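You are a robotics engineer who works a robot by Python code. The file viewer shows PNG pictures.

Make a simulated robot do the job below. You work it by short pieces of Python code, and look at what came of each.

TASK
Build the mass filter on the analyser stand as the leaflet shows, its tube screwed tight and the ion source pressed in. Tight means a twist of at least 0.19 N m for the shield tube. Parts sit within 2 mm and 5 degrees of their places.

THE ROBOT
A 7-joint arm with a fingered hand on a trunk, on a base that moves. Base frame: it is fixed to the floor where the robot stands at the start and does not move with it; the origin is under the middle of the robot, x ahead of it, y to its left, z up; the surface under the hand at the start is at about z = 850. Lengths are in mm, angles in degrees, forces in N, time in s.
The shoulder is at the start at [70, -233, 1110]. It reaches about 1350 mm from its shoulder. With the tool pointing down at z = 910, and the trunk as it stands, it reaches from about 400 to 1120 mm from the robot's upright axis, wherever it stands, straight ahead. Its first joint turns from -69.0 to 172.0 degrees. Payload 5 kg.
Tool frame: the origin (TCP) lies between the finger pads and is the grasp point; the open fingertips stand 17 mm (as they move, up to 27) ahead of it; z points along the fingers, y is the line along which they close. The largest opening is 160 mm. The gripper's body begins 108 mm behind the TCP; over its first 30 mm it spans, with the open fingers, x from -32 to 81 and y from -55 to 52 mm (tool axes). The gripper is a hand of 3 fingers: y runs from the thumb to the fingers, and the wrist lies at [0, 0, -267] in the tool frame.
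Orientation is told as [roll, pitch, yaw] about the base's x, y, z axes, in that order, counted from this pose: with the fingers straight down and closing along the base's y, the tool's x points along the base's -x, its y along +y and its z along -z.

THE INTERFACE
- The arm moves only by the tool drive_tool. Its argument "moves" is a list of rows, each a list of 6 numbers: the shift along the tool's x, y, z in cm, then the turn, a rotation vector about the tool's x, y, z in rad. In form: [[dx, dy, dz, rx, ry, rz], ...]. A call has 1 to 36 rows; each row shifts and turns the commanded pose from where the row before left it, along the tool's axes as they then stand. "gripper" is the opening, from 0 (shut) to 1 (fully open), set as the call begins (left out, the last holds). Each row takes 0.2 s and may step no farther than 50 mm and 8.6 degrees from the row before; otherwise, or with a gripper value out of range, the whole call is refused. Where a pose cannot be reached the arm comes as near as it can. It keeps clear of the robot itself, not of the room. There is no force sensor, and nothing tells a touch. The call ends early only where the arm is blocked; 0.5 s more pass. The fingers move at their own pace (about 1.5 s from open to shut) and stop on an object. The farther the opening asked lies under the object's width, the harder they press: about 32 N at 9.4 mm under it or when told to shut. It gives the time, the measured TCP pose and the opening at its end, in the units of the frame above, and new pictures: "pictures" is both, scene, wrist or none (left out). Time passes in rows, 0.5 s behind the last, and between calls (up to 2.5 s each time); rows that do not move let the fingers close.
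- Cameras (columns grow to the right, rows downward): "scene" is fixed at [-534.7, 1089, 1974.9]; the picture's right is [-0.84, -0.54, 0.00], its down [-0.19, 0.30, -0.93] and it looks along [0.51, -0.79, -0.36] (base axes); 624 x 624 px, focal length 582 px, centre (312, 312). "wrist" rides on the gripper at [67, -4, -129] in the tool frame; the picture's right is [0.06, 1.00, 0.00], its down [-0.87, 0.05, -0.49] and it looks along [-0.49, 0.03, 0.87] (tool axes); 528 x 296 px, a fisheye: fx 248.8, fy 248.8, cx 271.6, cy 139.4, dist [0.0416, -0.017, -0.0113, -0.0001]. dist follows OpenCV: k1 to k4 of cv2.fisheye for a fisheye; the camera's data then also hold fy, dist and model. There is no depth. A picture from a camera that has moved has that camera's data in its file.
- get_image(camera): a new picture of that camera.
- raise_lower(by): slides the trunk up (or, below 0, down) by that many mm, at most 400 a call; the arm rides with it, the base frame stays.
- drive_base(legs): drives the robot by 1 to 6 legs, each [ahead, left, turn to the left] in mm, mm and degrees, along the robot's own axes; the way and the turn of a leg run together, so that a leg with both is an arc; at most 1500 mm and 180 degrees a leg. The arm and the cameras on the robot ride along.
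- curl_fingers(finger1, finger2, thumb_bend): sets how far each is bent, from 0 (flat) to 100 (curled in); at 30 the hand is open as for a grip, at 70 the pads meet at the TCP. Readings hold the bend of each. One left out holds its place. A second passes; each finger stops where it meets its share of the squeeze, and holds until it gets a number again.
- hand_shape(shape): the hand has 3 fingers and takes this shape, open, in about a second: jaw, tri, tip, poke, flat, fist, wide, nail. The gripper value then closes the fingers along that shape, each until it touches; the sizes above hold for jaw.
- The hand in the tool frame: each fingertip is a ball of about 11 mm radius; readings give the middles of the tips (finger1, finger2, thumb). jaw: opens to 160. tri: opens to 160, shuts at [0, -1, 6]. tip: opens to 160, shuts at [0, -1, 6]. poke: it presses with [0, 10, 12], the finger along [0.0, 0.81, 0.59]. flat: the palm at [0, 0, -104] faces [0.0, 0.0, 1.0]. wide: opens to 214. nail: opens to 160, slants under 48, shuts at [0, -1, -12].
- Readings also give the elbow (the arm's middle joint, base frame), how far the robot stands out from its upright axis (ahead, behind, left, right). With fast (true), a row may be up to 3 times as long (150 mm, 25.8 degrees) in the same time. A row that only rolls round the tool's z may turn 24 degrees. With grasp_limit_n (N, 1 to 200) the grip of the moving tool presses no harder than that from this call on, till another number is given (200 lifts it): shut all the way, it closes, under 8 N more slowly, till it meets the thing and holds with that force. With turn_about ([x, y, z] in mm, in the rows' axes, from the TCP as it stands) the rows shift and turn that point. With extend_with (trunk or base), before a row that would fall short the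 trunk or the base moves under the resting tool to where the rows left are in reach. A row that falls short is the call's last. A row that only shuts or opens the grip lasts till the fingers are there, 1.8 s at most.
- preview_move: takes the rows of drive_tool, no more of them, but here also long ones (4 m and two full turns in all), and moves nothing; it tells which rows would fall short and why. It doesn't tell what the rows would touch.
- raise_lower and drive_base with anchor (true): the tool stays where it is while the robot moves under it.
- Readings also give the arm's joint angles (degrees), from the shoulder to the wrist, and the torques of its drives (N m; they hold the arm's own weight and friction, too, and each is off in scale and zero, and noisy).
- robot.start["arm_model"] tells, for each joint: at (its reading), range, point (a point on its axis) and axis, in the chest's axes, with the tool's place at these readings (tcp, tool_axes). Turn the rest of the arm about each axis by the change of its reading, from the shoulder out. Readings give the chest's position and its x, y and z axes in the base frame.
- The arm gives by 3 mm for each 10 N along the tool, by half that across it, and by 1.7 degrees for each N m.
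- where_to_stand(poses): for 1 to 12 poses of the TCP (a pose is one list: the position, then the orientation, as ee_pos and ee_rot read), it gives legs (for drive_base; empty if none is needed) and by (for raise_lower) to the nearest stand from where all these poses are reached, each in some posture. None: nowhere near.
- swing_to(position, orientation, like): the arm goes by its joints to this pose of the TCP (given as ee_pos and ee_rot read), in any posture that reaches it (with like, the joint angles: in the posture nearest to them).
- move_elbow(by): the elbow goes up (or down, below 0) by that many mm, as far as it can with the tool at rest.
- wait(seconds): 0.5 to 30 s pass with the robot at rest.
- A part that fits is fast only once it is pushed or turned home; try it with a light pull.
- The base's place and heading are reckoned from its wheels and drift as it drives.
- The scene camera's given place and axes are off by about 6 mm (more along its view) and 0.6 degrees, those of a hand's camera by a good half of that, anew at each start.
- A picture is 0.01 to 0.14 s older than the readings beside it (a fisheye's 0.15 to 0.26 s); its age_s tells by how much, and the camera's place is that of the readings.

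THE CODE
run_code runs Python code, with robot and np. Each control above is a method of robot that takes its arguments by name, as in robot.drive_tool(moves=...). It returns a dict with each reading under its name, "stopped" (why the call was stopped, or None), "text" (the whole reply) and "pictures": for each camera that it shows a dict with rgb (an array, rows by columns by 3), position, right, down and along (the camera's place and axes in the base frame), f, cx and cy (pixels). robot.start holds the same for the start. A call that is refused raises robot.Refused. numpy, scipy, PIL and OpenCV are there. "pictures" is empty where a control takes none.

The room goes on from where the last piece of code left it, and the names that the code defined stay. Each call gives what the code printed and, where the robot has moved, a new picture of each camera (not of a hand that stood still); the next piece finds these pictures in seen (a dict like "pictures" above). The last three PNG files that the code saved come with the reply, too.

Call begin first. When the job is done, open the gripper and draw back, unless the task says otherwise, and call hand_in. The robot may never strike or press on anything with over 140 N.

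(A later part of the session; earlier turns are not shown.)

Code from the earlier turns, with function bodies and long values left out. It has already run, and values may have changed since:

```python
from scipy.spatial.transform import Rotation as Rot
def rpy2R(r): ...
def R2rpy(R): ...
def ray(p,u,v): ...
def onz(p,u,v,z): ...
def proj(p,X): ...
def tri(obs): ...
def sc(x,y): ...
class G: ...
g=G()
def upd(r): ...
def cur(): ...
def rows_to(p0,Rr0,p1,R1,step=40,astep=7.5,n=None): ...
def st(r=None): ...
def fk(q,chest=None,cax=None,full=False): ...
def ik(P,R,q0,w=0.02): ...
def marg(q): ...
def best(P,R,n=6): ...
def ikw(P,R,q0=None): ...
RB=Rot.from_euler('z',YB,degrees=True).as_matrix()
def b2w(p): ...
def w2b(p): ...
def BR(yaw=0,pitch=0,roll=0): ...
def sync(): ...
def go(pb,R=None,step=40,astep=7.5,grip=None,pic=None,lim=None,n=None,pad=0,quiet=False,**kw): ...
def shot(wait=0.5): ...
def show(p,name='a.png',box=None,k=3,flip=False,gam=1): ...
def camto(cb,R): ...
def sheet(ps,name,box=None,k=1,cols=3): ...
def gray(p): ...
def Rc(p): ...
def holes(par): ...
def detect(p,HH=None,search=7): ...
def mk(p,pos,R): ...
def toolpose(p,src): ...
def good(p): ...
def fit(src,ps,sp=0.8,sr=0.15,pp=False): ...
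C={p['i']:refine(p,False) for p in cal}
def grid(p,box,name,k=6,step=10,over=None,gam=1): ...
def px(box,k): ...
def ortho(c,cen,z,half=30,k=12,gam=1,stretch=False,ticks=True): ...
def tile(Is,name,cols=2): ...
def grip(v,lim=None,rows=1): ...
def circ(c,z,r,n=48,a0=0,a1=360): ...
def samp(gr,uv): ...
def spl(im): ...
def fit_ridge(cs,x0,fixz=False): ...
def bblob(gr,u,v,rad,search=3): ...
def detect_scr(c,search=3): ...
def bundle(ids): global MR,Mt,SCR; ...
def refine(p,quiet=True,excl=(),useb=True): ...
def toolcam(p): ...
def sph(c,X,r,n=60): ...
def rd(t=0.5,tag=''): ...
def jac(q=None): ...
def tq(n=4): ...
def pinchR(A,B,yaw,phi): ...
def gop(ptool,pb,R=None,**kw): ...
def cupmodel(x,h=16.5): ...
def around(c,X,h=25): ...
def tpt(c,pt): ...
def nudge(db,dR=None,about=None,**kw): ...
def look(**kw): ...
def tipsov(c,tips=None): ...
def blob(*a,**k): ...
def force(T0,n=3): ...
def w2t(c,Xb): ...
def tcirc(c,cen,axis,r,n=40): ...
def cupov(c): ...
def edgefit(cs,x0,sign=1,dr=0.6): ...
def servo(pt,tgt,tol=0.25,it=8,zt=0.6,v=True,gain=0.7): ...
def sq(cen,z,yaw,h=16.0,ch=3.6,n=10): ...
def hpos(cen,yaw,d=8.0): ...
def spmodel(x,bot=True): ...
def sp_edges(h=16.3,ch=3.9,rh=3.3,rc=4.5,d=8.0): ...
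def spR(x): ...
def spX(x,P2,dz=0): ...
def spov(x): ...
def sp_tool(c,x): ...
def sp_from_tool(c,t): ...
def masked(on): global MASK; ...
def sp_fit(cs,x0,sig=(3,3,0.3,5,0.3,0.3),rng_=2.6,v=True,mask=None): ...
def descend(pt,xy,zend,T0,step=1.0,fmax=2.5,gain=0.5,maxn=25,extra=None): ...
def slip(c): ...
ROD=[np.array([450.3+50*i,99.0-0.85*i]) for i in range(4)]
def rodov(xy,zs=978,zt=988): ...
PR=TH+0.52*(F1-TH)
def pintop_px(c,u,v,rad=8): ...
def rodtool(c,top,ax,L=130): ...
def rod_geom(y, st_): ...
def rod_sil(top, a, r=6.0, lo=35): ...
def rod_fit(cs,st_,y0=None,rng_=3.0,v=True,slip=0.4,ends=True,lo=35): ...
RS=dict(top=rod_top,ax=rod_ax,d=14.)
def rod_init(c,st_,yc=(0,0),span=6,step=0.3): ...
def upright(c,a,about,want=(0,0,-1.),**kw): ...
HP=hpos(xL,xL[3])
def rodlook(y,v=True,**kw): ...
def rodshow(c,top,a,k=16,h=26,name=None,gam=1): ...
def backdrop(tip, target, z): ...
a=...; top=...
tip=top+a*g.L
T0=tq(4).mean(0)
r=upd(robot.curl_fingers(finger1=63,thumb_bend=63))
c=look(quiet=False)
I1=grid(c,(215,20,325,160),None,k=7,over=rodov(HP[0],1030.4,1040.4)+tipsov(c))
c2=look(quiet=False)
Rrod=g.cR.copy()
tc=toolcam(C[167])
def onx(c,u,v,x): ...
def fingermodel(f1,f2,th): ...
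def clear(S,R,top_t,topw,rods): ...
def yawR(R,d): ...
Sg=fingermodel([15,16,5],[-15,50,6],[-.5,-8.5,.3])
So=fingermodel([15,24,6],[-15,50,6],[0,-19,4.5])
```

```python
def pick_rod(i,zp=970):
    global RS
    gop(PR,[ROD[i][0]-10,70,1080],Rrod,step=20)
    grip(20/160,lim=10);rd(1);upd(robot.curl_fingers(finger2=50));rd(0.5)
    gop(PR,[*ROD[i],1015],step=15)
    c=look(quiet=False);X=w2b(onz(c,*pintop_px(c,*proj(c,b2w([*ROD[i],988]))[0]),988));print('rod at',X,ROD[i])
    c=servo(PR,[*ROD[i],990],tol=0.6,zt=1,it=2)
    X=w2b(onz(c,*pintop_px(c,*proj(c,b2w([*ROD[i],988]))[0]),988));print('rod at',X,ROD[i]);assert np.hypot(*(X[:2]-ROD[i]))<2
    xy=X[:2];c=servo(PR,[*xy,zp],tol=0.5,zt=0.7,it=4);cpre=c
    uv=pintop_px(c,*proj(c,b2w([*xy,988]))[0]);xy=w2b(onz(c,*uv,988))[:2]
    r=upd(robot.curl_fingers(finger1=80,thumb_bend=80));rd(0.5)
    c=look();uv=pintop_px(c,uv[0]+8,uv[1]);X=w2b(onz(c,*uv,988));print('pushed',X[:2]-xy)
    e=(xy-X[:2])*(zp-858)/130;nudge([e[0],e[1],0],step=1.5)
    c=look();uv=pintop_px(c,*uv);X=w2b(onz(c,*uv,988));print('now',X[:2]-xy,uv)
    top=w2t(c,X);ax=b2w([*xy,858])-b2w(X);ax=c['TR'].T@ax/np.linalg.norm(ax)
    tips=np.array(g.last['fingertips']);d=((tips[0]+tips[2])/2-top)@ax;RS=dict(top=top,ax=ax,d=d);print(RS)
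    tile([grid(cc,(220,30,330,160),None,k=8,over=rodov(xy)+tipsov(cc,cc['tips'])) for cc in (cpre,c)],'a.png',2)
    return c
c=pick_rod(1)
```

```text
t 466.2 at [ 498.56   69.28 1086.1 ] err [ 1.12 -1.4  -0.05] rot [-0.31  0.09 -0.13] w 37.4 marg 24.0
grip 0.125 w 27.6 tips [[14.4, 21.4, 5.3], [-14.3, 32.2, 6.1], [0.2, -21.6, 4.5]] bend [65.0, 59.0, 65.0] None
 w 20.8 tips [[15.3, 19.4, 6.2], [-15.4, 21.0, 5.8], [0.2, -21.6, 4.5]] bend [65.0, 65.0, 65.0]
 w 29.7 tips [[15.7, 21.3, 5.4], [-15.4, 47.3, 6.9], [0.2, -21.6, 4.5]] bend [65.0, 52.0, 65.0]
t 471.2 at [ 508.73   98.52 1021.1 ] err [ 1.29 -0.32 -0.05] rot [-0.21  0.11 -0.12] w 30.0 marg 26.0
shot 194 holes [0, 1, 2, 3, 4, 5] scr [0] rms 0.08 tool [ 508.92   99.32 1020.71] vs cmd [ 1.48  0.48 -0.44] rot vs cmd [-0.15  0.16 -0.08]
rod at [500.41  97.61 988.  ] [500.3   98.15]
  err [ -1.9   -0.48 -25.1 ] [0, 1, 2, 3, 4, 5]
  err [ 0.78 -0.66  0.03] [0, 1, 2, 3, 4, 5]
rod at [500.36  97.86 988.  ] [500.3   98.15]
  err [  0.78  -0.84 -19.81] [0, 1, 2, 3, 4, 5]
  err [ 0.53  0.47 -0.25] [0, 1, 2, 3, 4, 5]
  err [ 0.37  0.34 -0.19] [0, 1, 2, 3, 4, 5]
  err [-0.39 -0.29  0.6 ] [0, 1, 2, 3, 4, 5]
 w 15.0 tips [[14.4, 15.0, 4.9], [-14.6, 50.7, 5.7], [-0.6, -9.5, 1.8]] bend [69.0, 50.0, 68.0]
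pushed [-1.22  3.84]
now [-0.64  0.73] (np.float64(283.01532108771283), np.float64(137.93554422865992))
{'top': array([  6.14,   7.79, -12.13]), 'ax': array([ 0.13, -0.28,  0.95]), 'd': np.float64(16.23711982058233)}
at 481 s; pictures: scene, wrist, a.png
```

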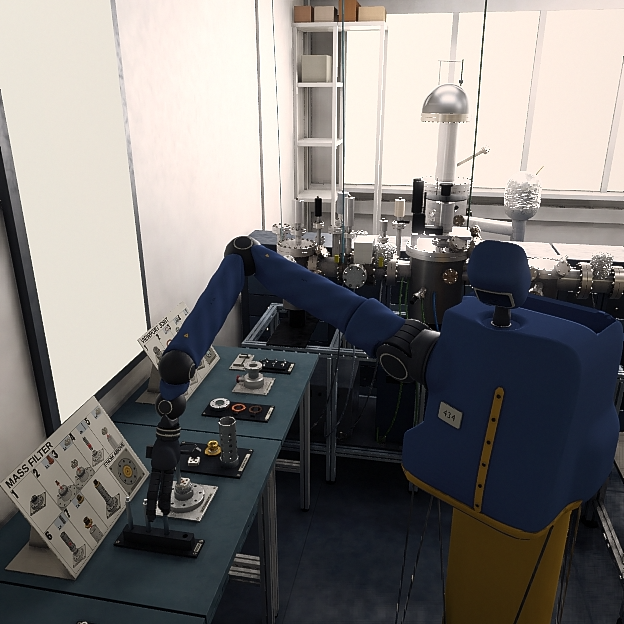

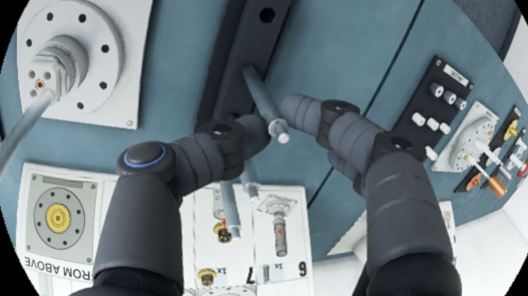

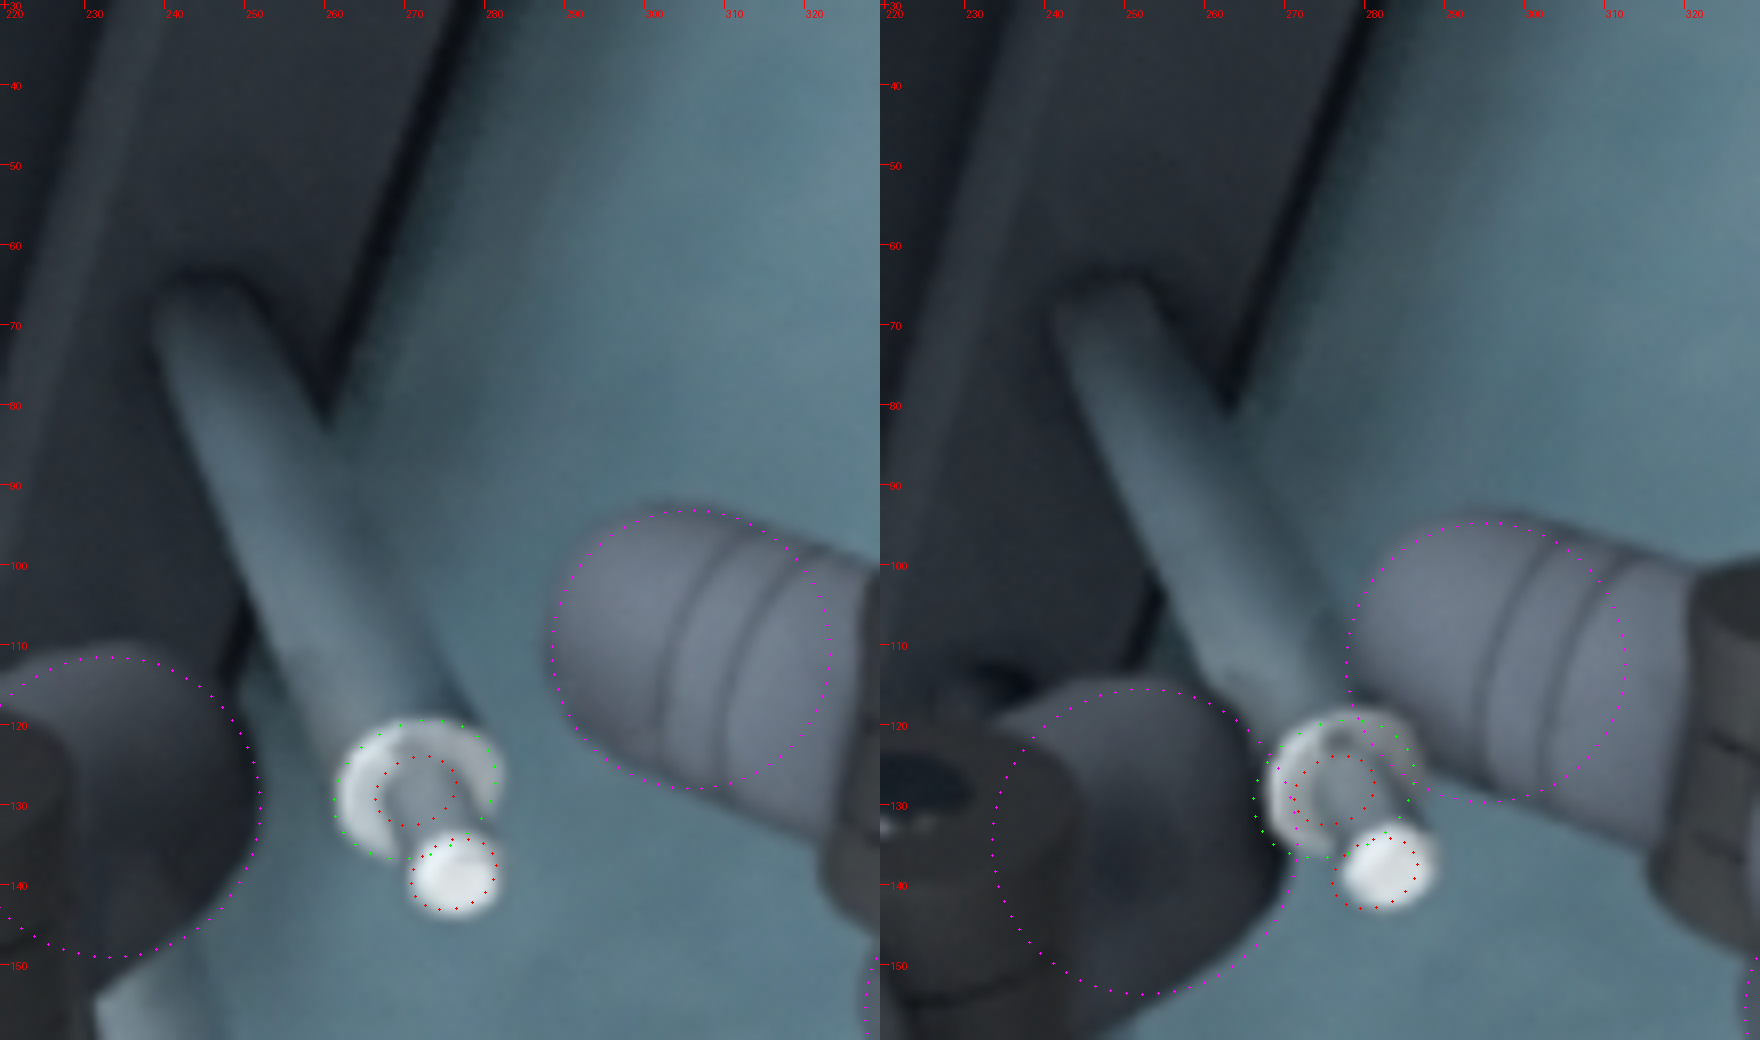

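```python
def lift_measure(back=(475,99,888),want=(0,0,-1)):
    nudge([0,0,6],step=2);nudge([0,0,58],step=3)
    top,a=RS['top'],RS['ax']
    gop(top+a*g.L,backdrop(top+a*g.L,back,922),step=5,quiet=True)
    c=look(quiet=False);y=rod_init(c,RS,span=6,step=0.4);y,top,a=rod_fit([c],RS,y)
    for k in range(2):
        print(upright(c,a,top+a*g.L,want));gop(top+a*g.L,backdrop(top+a*g.L,back,922),step=5,quiet=True);rd(2)
        c,y,top,a=rodlook(y)
    nudge([0,-40,0],step=6);nudge([0,40,0],step=6)
    c,y,top,a=rodlook(y)
    grid(c,(215,20,305,150),'a.png',k=9,over=rodtool(c,top,a,g.L))
    return c,y,top,a
c,y,top,a=lift_measure()
```

```text
shot 203 holes [0, 1, 2, 3, 4, 5] scr [0, 5] rms 0.141 tool [ 474.18   89.7  1040.7 ] vs cmd [1.59 1.19 1.08] rot vs cmd [-0.19  0.12 -0.06]
rod y [ 0.47  0.26 -0.09 -0.04 -0.07 -0.02] tip [ 21.43 -28.98 112.05] wts [[0.37, 0.7, 1.5]] axis [ 0.01 -0.01 -1.  ]
[0.51 0.84 0.  ]
 w 14.4 tips [[14.4, 15.0, 4.9], [-14.6, 50.7, 5.7], [-0.6, -9.5, 1.8]] bend [69.0, 50.0, 68.0]
rod y [ 0.38  0.35 -0.07 -0.07 -0.06 -0.07] tip [ 21.61 -29.2  112.01] wts [[0.32, 0.7, 1.5]] axis [ 0. -0. -1.]
[0.23 0.15 0.  ]
 w 14.4 tips [[14.4, 15.0, 4.9], [-14.6, 50.7, 5.7], [-0.6, -9.5, 1.8]] bend [69.0, 50.0, 68.0]
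rod y [ 0.36  0.36 -0.1  -0.08 -0.08 -0.09] tip [ 21.63 -29.22 111.96] wts [[0.29, 0.7, 1.5]] axis [-0.  0. -1.]
rod y [ 0.25  0.35 -0.09 -0.03 -0.08 -0.09] tip [ 21.84 -29.14 111.95] wts [[0.32, 0.7, 1.5]] axis [-0.  0. -1.]
at 500 s; pictures: scene, wrist, a.png
```

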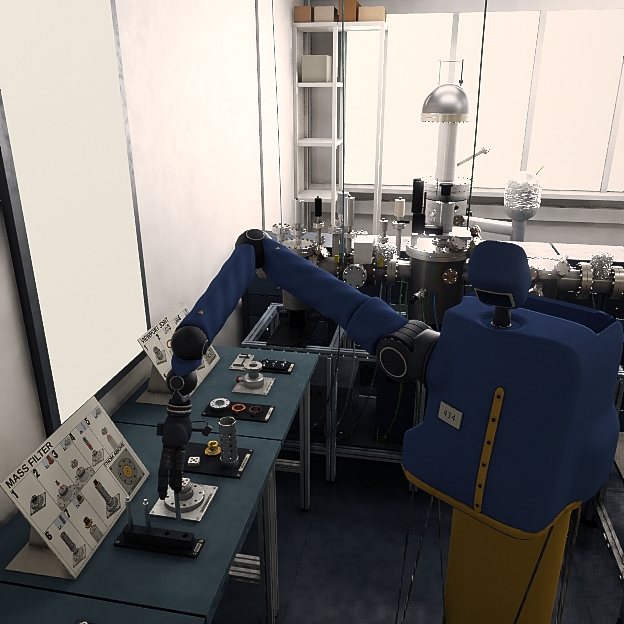

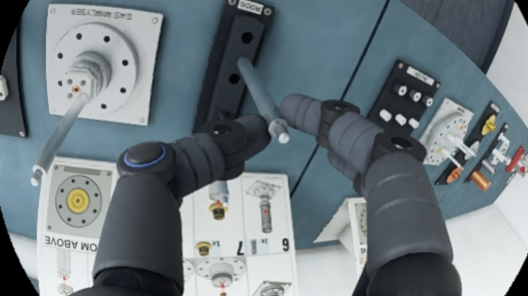

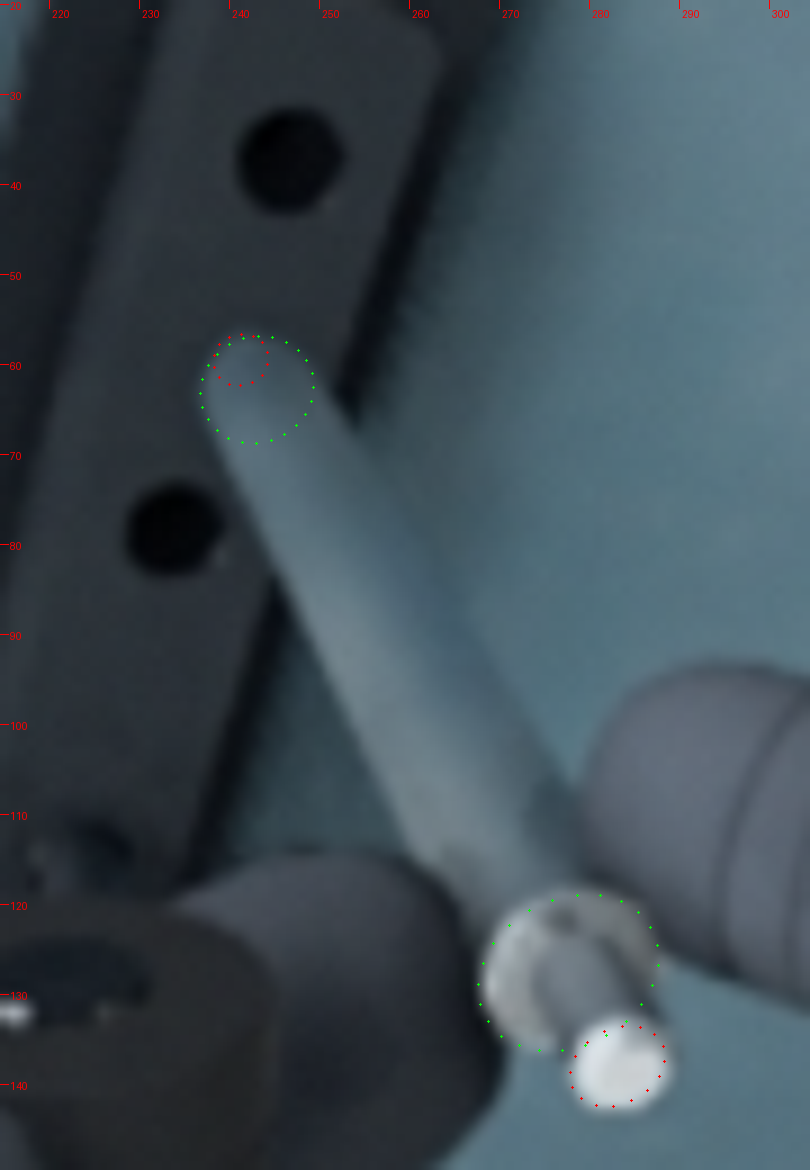

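```python
tip=top+a*g.L
nudge([0,0,35],step=6)
Rp=yawR(g.cR,45)
gop(tip,[480,-40,957],step=7);gop(tip,[495,-110,957],Rp,step=7,astep=3);gop(tip,[530,-105,957],step=6,quiet=True)
c=look(quiet=False);e=np.r_[HP[3]+[0,-3],950]-tpt(c,tip);nudge(e,step=4)
c=look(quiet=False);print(upright(c,a,tip))
c=servo(tip,[HP[3][0],HP[3][1]-1,932],tol=0.8,zt=1,it=2)
c=servo(tip,[*HP[3],922.5],tol=0.25,zt=0.8);T0=tq(4).mean(0)
print(clear(fingermodel(*g.last['fingertips']),c['TR'],top,[*HP[3],1040.6],HP[[0]]))
tile([rodshow(c,top,a,k=14),grid(c,(200,20,340,180),None,k=5,over=rodtool(c,top,a,g.L)+rodov(HP[0],1030.6,1040.6))],'a.png',2)
```

```text
t 505.9 at [ 490.94  -42.94 1075.  ] err [ 2.   -0.19  0.65] rot [-0.12 -0.06 -0.09] w 14.4 marg 20.0
t 509.3 at [ 504.81 -105.08 1075.  ] err [1.55 0.55 0.65] rot [ 0.01 -0.04 -0.08] w 14.4 marg 24.0
shot 207 holes [0, 3, 4, 5, 6, 7] scr [0, 4] rms 0.127 tool [ 538.17 -100.17 1075.74] vs cmd [-0.09  0.46  1.39] rot vs cmd [-0.02 -0.1  -0.05]
shot 208 holes [0, 2, 3, 4, 5, 6, 7] scr [] rms 0.044 tool [ 539.57  -79.7  1067.27] vs cmd [1.01 0.18 1.3 ] rot vs cmd [-0.02 -0.04 -0.06]
[-0.03 -0.31 -0.  ]
  err [ -0.27   1.41 -17.6 ] [0, 2, 3, 4, 5, 6, 7]
  err [0.56 0.18 0.39] [0, 2, 3, 4, 5, 6, 7]
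  err [ 0.53  1.17 -9.11] [0, 2, 3, 4, 5, 6, 7]
  err [ 0.43 -0.11 -0.28] [0, 2, 3, 4, 5, 6, 7]
  err [-0.34 -0.08 -0.03] [0, 2, 3, 4, 5, 6, 7]
  err [-0.35 -0.1  -0.02] [0, 2, 3, 4, 5, 6, 7]
  err [ 0.04 -0.03  0.12] [0, 2, 3, 4, 5, 6, 7]
4.324416030225187
at 523 s; pictures: scene, wrist, a.png
```

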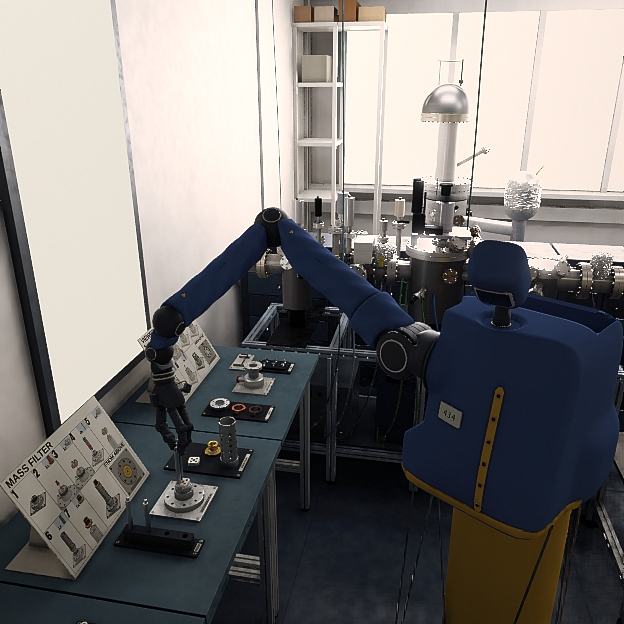

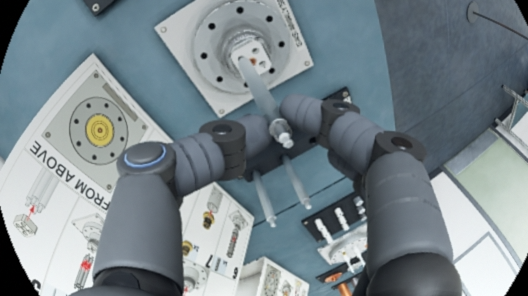

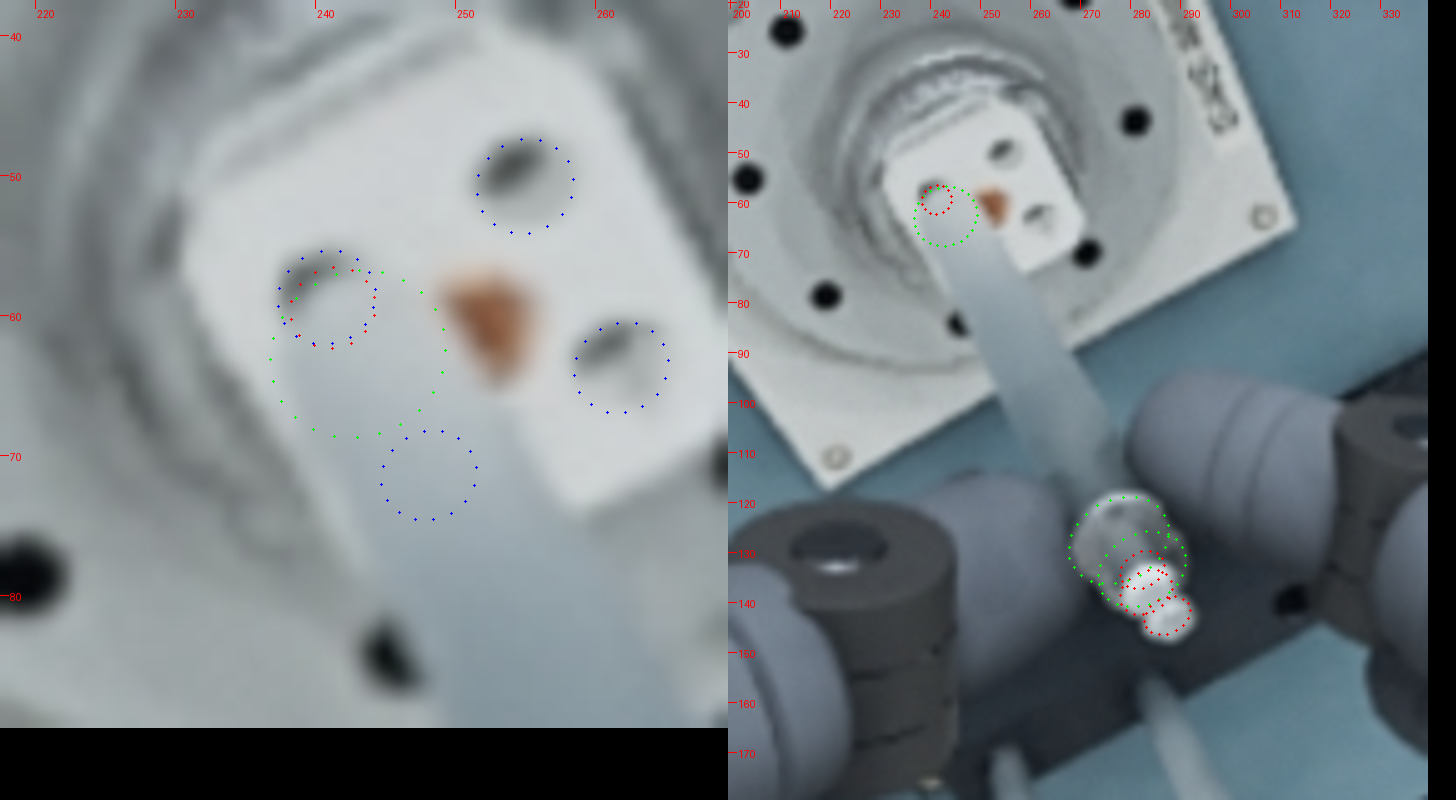

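```python
c=descend(tip,HP[3],915.5,T0,step=1.0,fmax=2.5)
if tpt(c,tip)[2]<916: c=descend(tip,HP[3],909.5,T0,step=1.2,fmax=1.6)
tile([rodshow(c,top,a,k=14),grid(c,(200,20,340,180),None,k=5,over=rodtool(c,top,a,g.L)+rodov(HP[0],1030.6,1040.6))],'a.png',2)
```

```text
[530.4  -80.84 922.43] F [-0.36 -0.97  0.12] [0, 2, 3, 4, 5, 6, 7] 
[530.34 -80.89 920.68] F [-0.27 -0.81  0.59] [0, 2, 3, 4, 5, 6, 7] 
[529.92 -81.05 919.71] F [-0.73 -0.66  0.61] [0, 2, 3, 4, 5, 6, 7] 
[530.56 -81.   918.56] F [ 0.12 -0.03  0.03] [0, 2, 3, 4, 5, 6, 7] 
[529.97 -80.13 917.71] F [ 0.06  0.27 -0.12] [0, 3, 4, 5, 6, 7] 
[530.82 -80.99 916.48] F [-0.7   0.23  0.03] [0, 2, 3, 4, 5, 6, 7] 
[530.44 -81.15 915.6 ] F [-0.1  -0.3   0.15] [0, 3, 4, 5, 6, 7] 
[530.11 -81.21 914.48] F [-0.97 -0.76  0.2 ] [0, 2, 3, 4, 5, 6, 7] 
[530.73 -81.12 913.16] F [-0.81 -0.4   0.42] [0, 2, 3, 4, 5, 6, 7] 
[530.15 -80.26 912.18] F [-0.58 -0.39  0.19] [0, 3, 4, 5, 6, 7] 
[530.97 -81.24 911.33] F [-0.94 -0.74  0.84] [0, 3, 4, 5, 6, 7] 
[530.61 -81.23 910.08] F [-1.16 -0.91  0.74] [0, 3, 4, 5, 6, 7] 
[530.57 -80.59 909.47] F [ 0.29  0.47 -3.51] [0, 3, 4, 5, 6, 7]
at 542 s; pictures: scene, wrist, a.png
```

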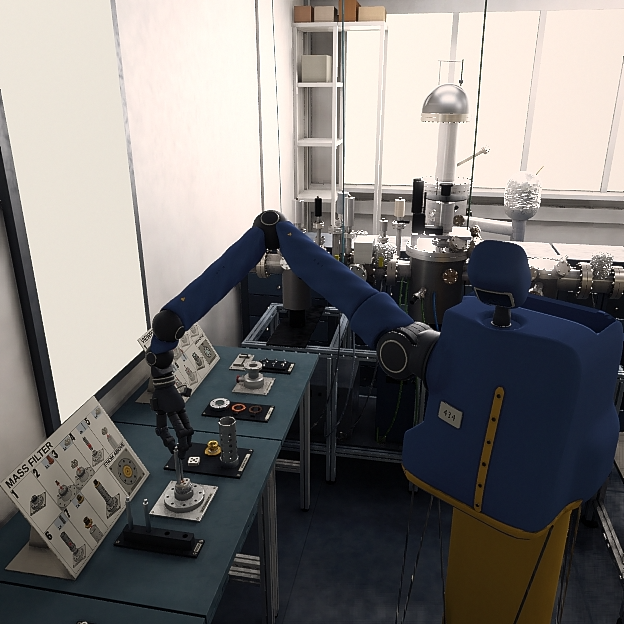

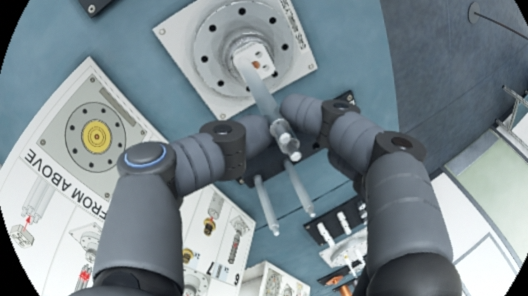

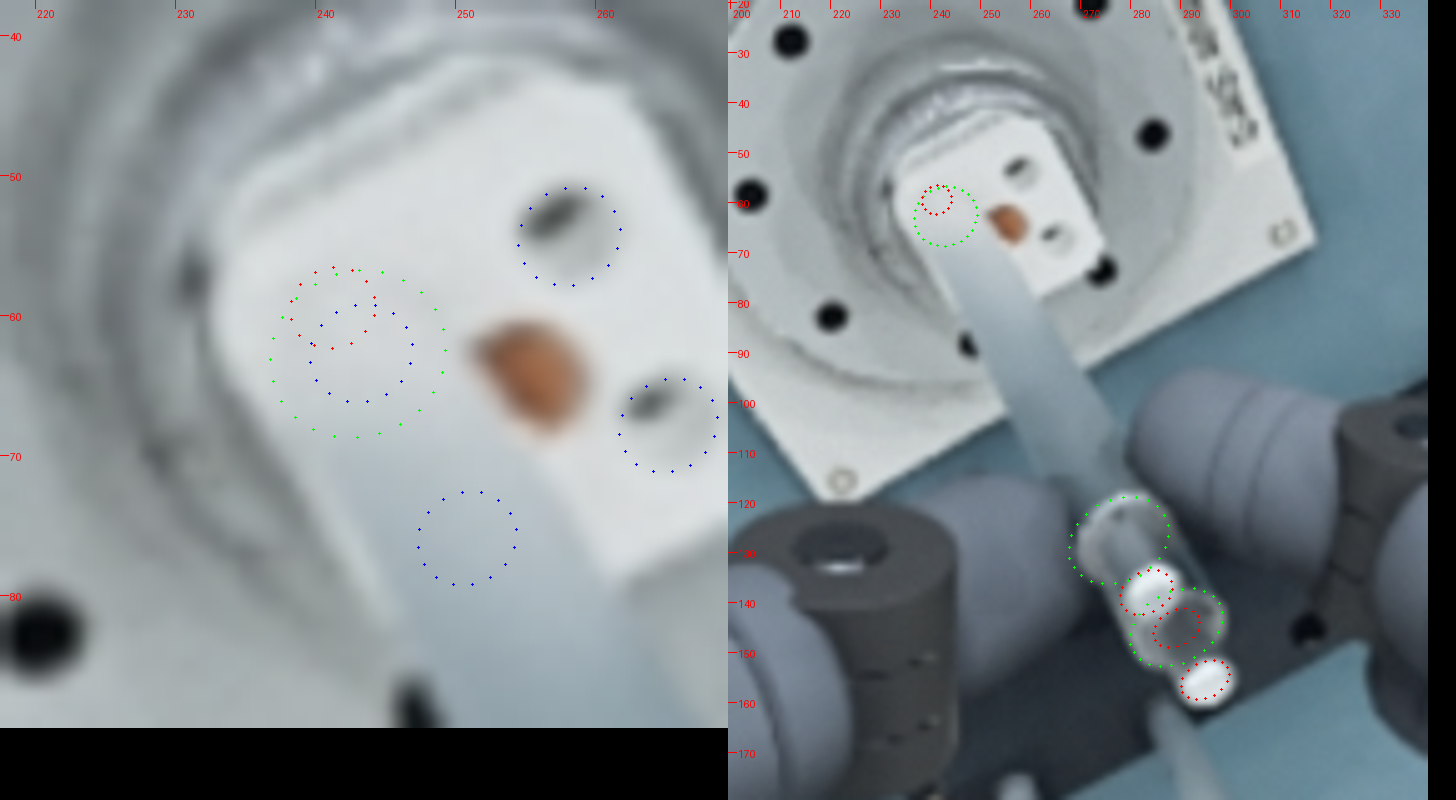

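```python
nudge([0,0,0.8]);r=upd(robot.curl_fingers(finger1=63,thumb_bend=64));rd(0.5)
nudge([0,0,45],step=6);c2=look(quiet=False)
grid(c2,(215,0,325,140),'b.png',k=7,over=rodov(HP[0],1030.6,1040.6)+rodov(HP[3],1030.6,1040.6))
nudge([0,0,20])
c=pick_rod(2)
```

```text
w 36.0 tips [[15.3, 25.5, 6.2], [-14.6, 50.7, 5.7], [0.5, -24.5, 4.1]] bend [63.0, 50.0, 64.0]
shot 231 holes [0, 2, 3, 4, 5, 6, 7] scr [7] rms 0.35 tool [ 538.59  -76.01 1071.66] vs cmd [0.68 0.84 0.78] rot vs cmd [ 0.02  0.24 -0.02]
t 548.8 at [ 549.61   71.52 1085.3 ] err [ 2.17  0.83 -0.85] rot [-0.21  0.11  0.08] w 36.0 marg 30.0
grip 0.125 w 29.9 tips [[15.3, 21.3, 6.5], [-15.2, 38.0, 6.0], [0.4, -22.2, 5.0]] bend [65.0, 57.0, 65.0] None
 w 20.5 tips [[15.0, 19.9, 6.1], [-15.2, 20.6, 6.4], [0.4, -22.2, 5.0]] bend [65.0, 65.0, 65.0]
 w 29.3 tips [[15.0, 19.9, 6.1], [-14.9, 46.2, 6.6], [0.4, -22.2, 5.0]] bend [65.0, 52.0, 65.0]
t 553.9 at [ 559.26   99.02 1021.3 ] err [1.82 1.03 0.15] rot [-0.21  0.11 -0.12] w 29.3 marg 33.0
shot 232 holes [0, 1, 7] scr [0, 6] rms 0.105 tool [ 558.93   98.37 1021.51] vs cmd [1.48 0.38 0.36] rot vs cmd [-0.24  0.2  -0.22]
rod at [550.41  97.05 988.  ] [550.3  97.3]
  err [ -1.5   -0.35 -25.58] [0, 1, 7]
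  err [ 0.59  0.29 -0.16] [0, 1, 7]
rod at [550.79  96.92 988.  ] [550.3  97.3]
  err [  1.06  -0.07 -20.15] [0, 1, 7]
  err [-0.15 -0.07  0.12] [0, 1, 7]
 w 13.9 tips [[15.5, 15.2, 5.2], [-15.2, 49.7, 6.2], [-0.5, -10.2, -0.1]] bend [68.0, 50.0, 68.0]
pushed [-1.04  3.91]
now [-0.38  0.59] (np.float64(283.3426026790074), np.float64(137.6954525989978))
{'top': array([  6.12,   7.98, -11.79]), 'ax': array([ 0.13, -0.28,  0.95]), 'd': np.float64(15.356678570808983)}
at 563 s; pictures: scene, wrist, b.png, a.png
```

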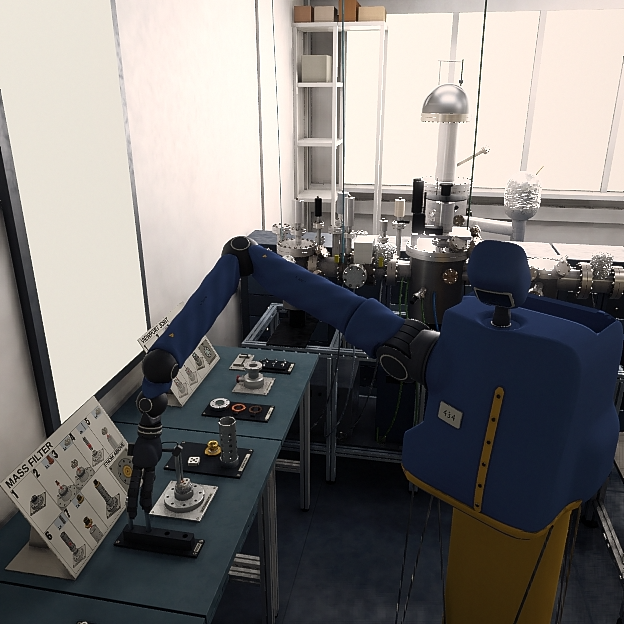

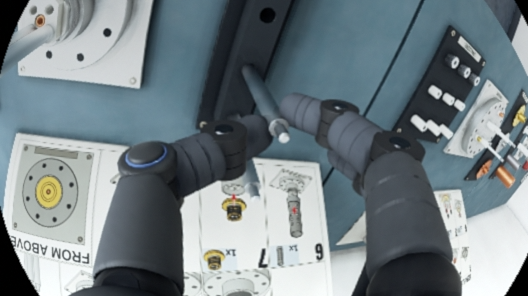

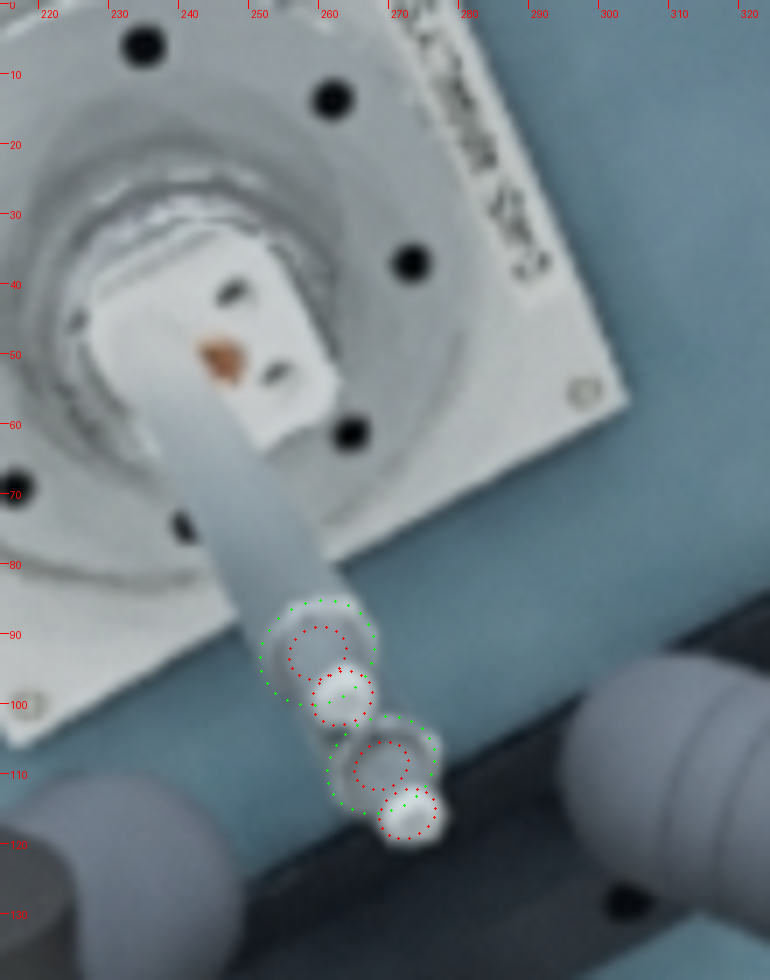

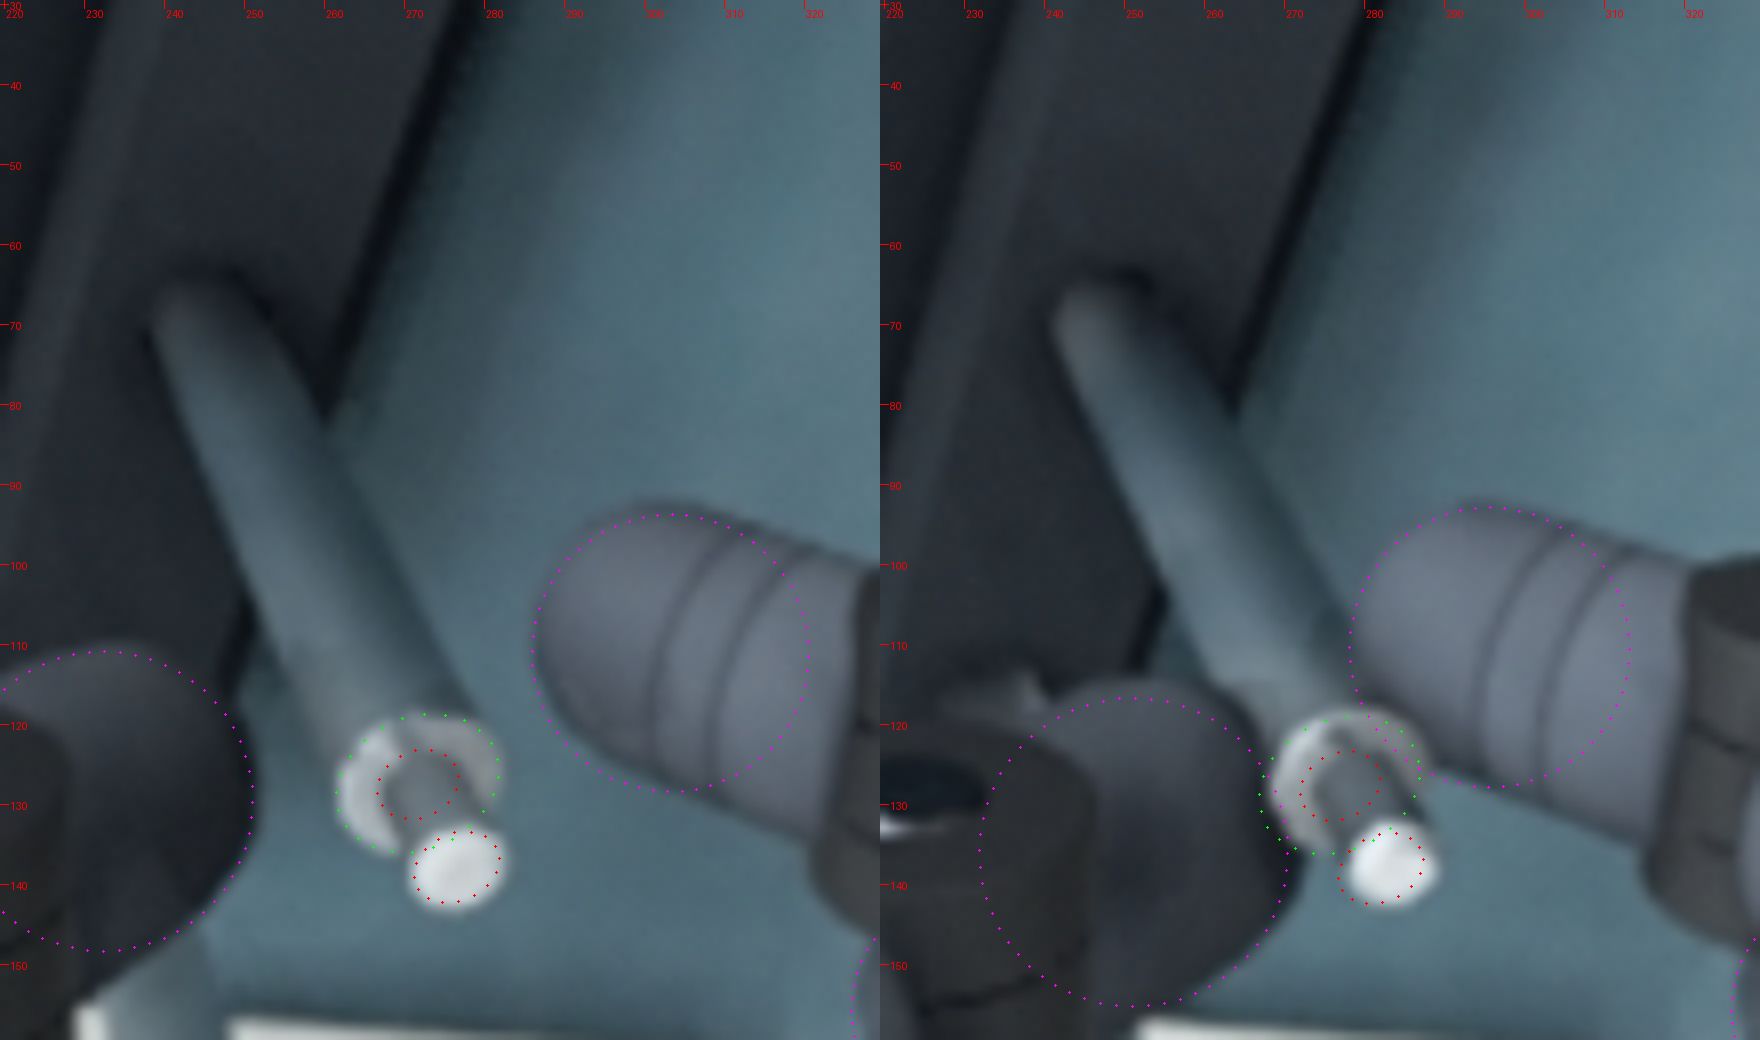

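```python
c,y,top,a=lift_measure();Rv=c['TR'].copy();Rvc=g.cR.copy()
def tiltR(R,az,deg):
    # lean the rod's top toward bench azimuth az
    ax=b2w([-np.sin(np.radians(az)),np.cos(np.radians(az)),0]);return Rot.from_rotvec(ax*np.radians(deg)).as_matrix()@R
def clr(S,R,h,rods,zt=910.1):
    topw=np.r_[HP[h],zt]-w2b(R@a)*g.L;return round(float(clear(S,R,top,topw,HP[rods])),1)
Sg=fingermodel(*g.last['fingertips'])
for deg in (0,1,1.5):
    print(deg,[(psi,clr(Sg,tiltR(yawR(Rv,psi-15),165,deg),1,[0,3]),clr(So,tiltR(yawR(Rv,psi-15),165,deg),1,[0,3])) for psi in range(-60,-29,5)])
for deg in (2,2.5,3,3.5):
    print('rod4',deg,[(psi,clr(Sg,tiltR(yawR(Rv,psi-15),225,deg),2,[0,1,3]),clr(Sg,tiltR(yawR(Rv,psi-15),225,deg),2,[0,1,3],915)) for psi in range(0,31,5)])
```

```text
shot 239 holes [0, 1, 2, 3, 4, 5] scr [0, 5] rms 0.099 tool [ 475.32   88.68 1041.15] vs cmd [2.46 0.64 1.27] rot vs cmd [-0.17  0.09 -0.26]
rod y [ 1.12  1.72 -0.07  0.13 -0.05 -0.  ] tip [ 20.19 -31.25 111.74] wts [[0.51, 0.7, 1.5]] axis [ 0.03 -0.03 -1.  ]
[1.67 1.78 0.  ]
 w 13.9 tips [[15.5, 15.2, 5.2], [-15.2, 49.7, 6.2], [-0.5, -10.2, -0.1]] bend [68.0, 50.0, 68.0]
rod y [ 1.11  1.91 -0.04  0.11 -0.04 -0.05] tip [ 20.22 -31.65 111.65] wts [[0.37, 0.7, 1.5]] axis [-0.   -0.01 -1.  ]
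[ 0.36 -0.06  0.  ]
 w 13.9 tips [[15.5, 15.2, 5.2], [-15.2, 49.7, 6.2], [-0.5, -10.2, -0.1]] bend [68.0, 50.0, 68.0]
rod y [ 1.05  1.92 -0.05  0.13 -0.05  0.02] tip [ 20.31 -31.63 111.62] wts [[0.35, 0.7, 1.5]] axis [ 0.  0. -1.]
rod y [ 1.09  2.16 -0.01  0.23 -0.01 -0.02] tip [ 20.25 -32.   111.52] wts [[0.38, 0.7, 1.5]] axis [ 0.01  0.   -1.  ]
0 [(-60, -0.9, 0.6), (-55, 0.3, 2.0), (-50, 1.4, 3.4), (-45, 2.4, 4.7), (-40, 1.9, 6.0), (-35, 0.5, 5.1), (-30, -1.0, 3.4)]
1 [(-60, 0.7, 1.5), (-55, 1.9, 3.0), (-50, 3.0, 4.5), (-45, 4.1, 5.9), (-40, 3.8, 7.3), (-35, 2.4, 6.7), (-30, 1.0, 5.0)]
1.5 [(-60, 1.5, 2.0), (-55, 2.7, 3.5), (-50, 3.9, 5.1), (-45, 5.0, 6.5), (-40, 4.8, 8.0), (-35, 3.4, 7.6), (-30, 2.0, 5.8)]
rod4 2 [(0, -4.7, -4.4), (5, -3.3, -3.1), (10, -1.9, -1.8), (15, -0.8, -0.8), (20, -2.2, -2.2), (25, -3.6, -3.6), (30, -5.0, -5.0)]
rod4 2.5 [(0, -3.7, -3.6), (5, -2.3, -2.1), (10, -0.9, -0.8), (15, 0.1, 0.1), (20, -1.2, -1.2), (25, -2.6, -2.6), (30, -4.0, -4.0)]
rod4 3 [(0, -2.8, -2.8), (5, -1.3, -1.3), (10, 0.1, 0.2), (15, 1.1, 1.1), (20, -0.3, -0.3), (25, -1.7, -1.7), (30, -3.1, -3.1)]
rod4 3.5 [(0, -2.0, -2.0), (5, -0.4, -0.4), (10, 1.0, 1.0), (15, 2.0, 2.0), (20, 0.7, 0.7), (25, -0.7, -0.7), (30, -2.1, -2.1)]
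at 583 s; pictures: scene, wrist, a.png
```

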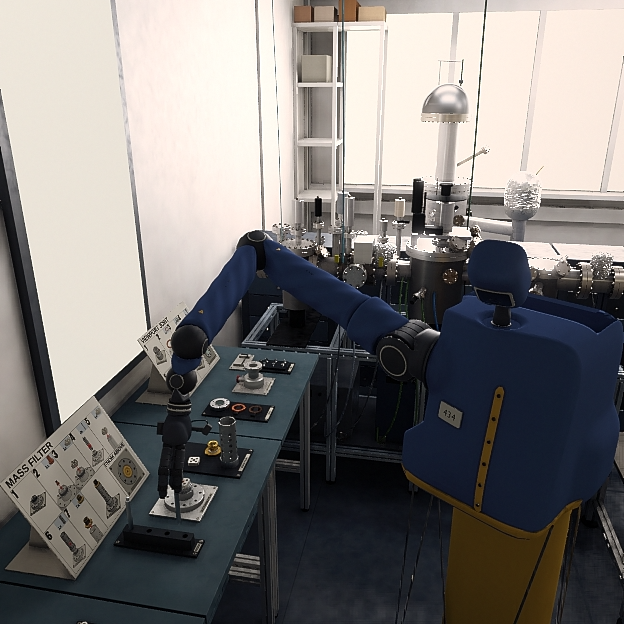

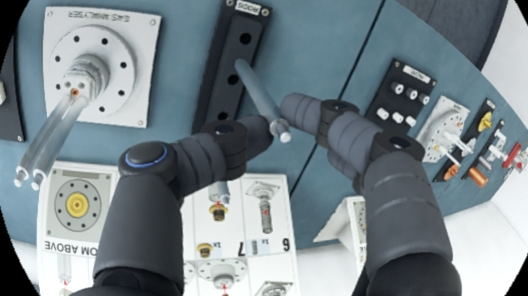

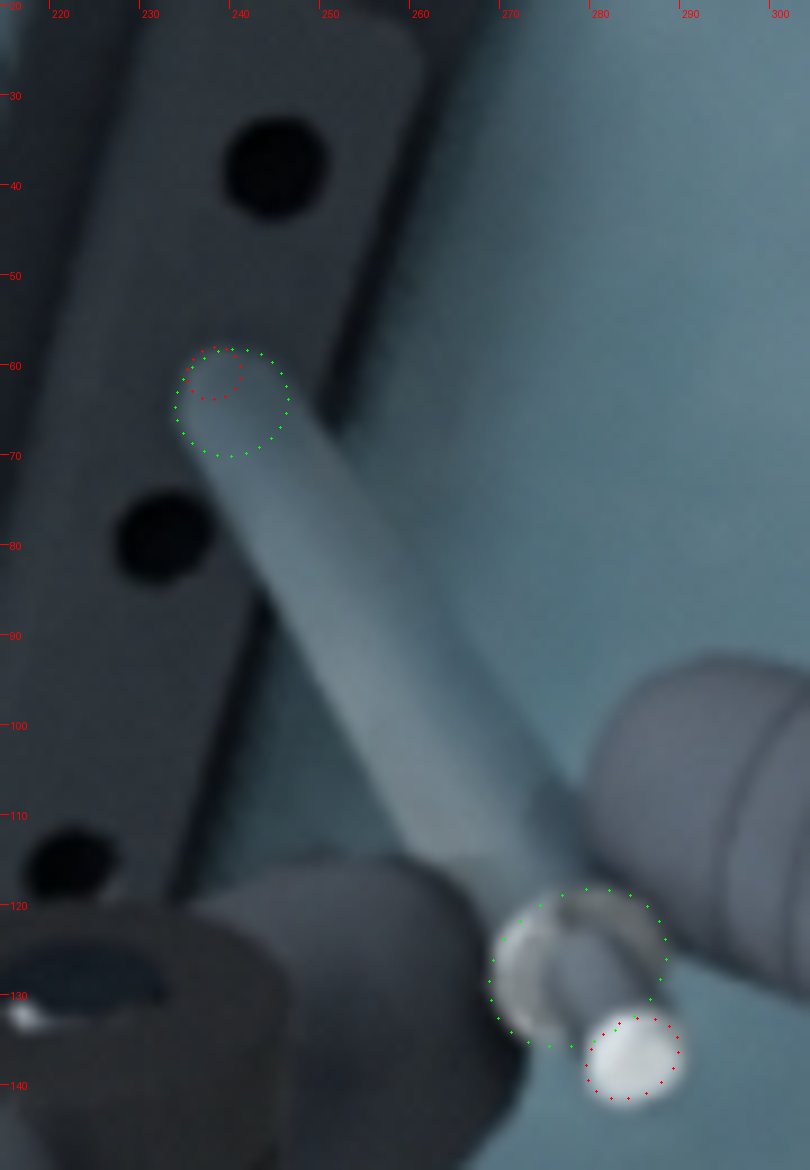

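```python
tip=top+a*g.L
Rp=tiltR(yawR(g.cR,-58),165,0.8)
gop(tip,[465,95,930],Rp,astep=3,step=5);st()
gop(tip,backdrop(tip,(475,99,888),922),step=5,quiet=True)
c,y,top,a=rodlook(y);tip=top+a*g.L
nudge([0,-40,10],step=6);nudge([0,40,-10],step=6)
c,y,top,a=rodlook(y);tip=top+a*g.L
grid(c,(215,20,305,150),'a.png',k=9,over=rodtool(c,top,a,g.L))
pt=b2w([*HP[1],912])-g.cR@tip
print(robot.preview_move(moves=rows_to(g.cp,g.cR,pt,g.cR,step=30))['text'])
```

```text
t 587.6 at [ 467.54   88.19 1048.9 ] err [2.32 1.29 1.41] rot [ 0.06  0.15 -0.17] w 13.9 marg 15.0
t 587.6 pos [398.2, 260.4, 1048.9] rot [18.7, -6.9, -22.6] w 13.9 stop None q [-21.0, 119.1, 9.0, 129.2, -58.6, -7.9, 149.5]
rod y [ 0.94  2.33 -0.1   0.41 -0.07  0.2 ] tip [ 20.48 -32.12 111.3 ] wts [[0.68, 0.66, 1.17]] axis [ 0.01 -0.01 -1.  ]
rod y [ 1.16  2.13 -0.16  0.36 -0.09  0.14] tip [ 20.04 -31.78 111.42] wts [[0.65, 0.65, 1.47]] axis [ 0.02 -0.01 -1.  ]
every row is in reach
fingertips at the last pose, as now bent (base frame): [[498.0, 152.0, 1029.0], [537.0, 171.0, 1043.0], [502.0, 123.0, 1028.0]]
at 593 s; pictures: scene, wrist, a.png
```

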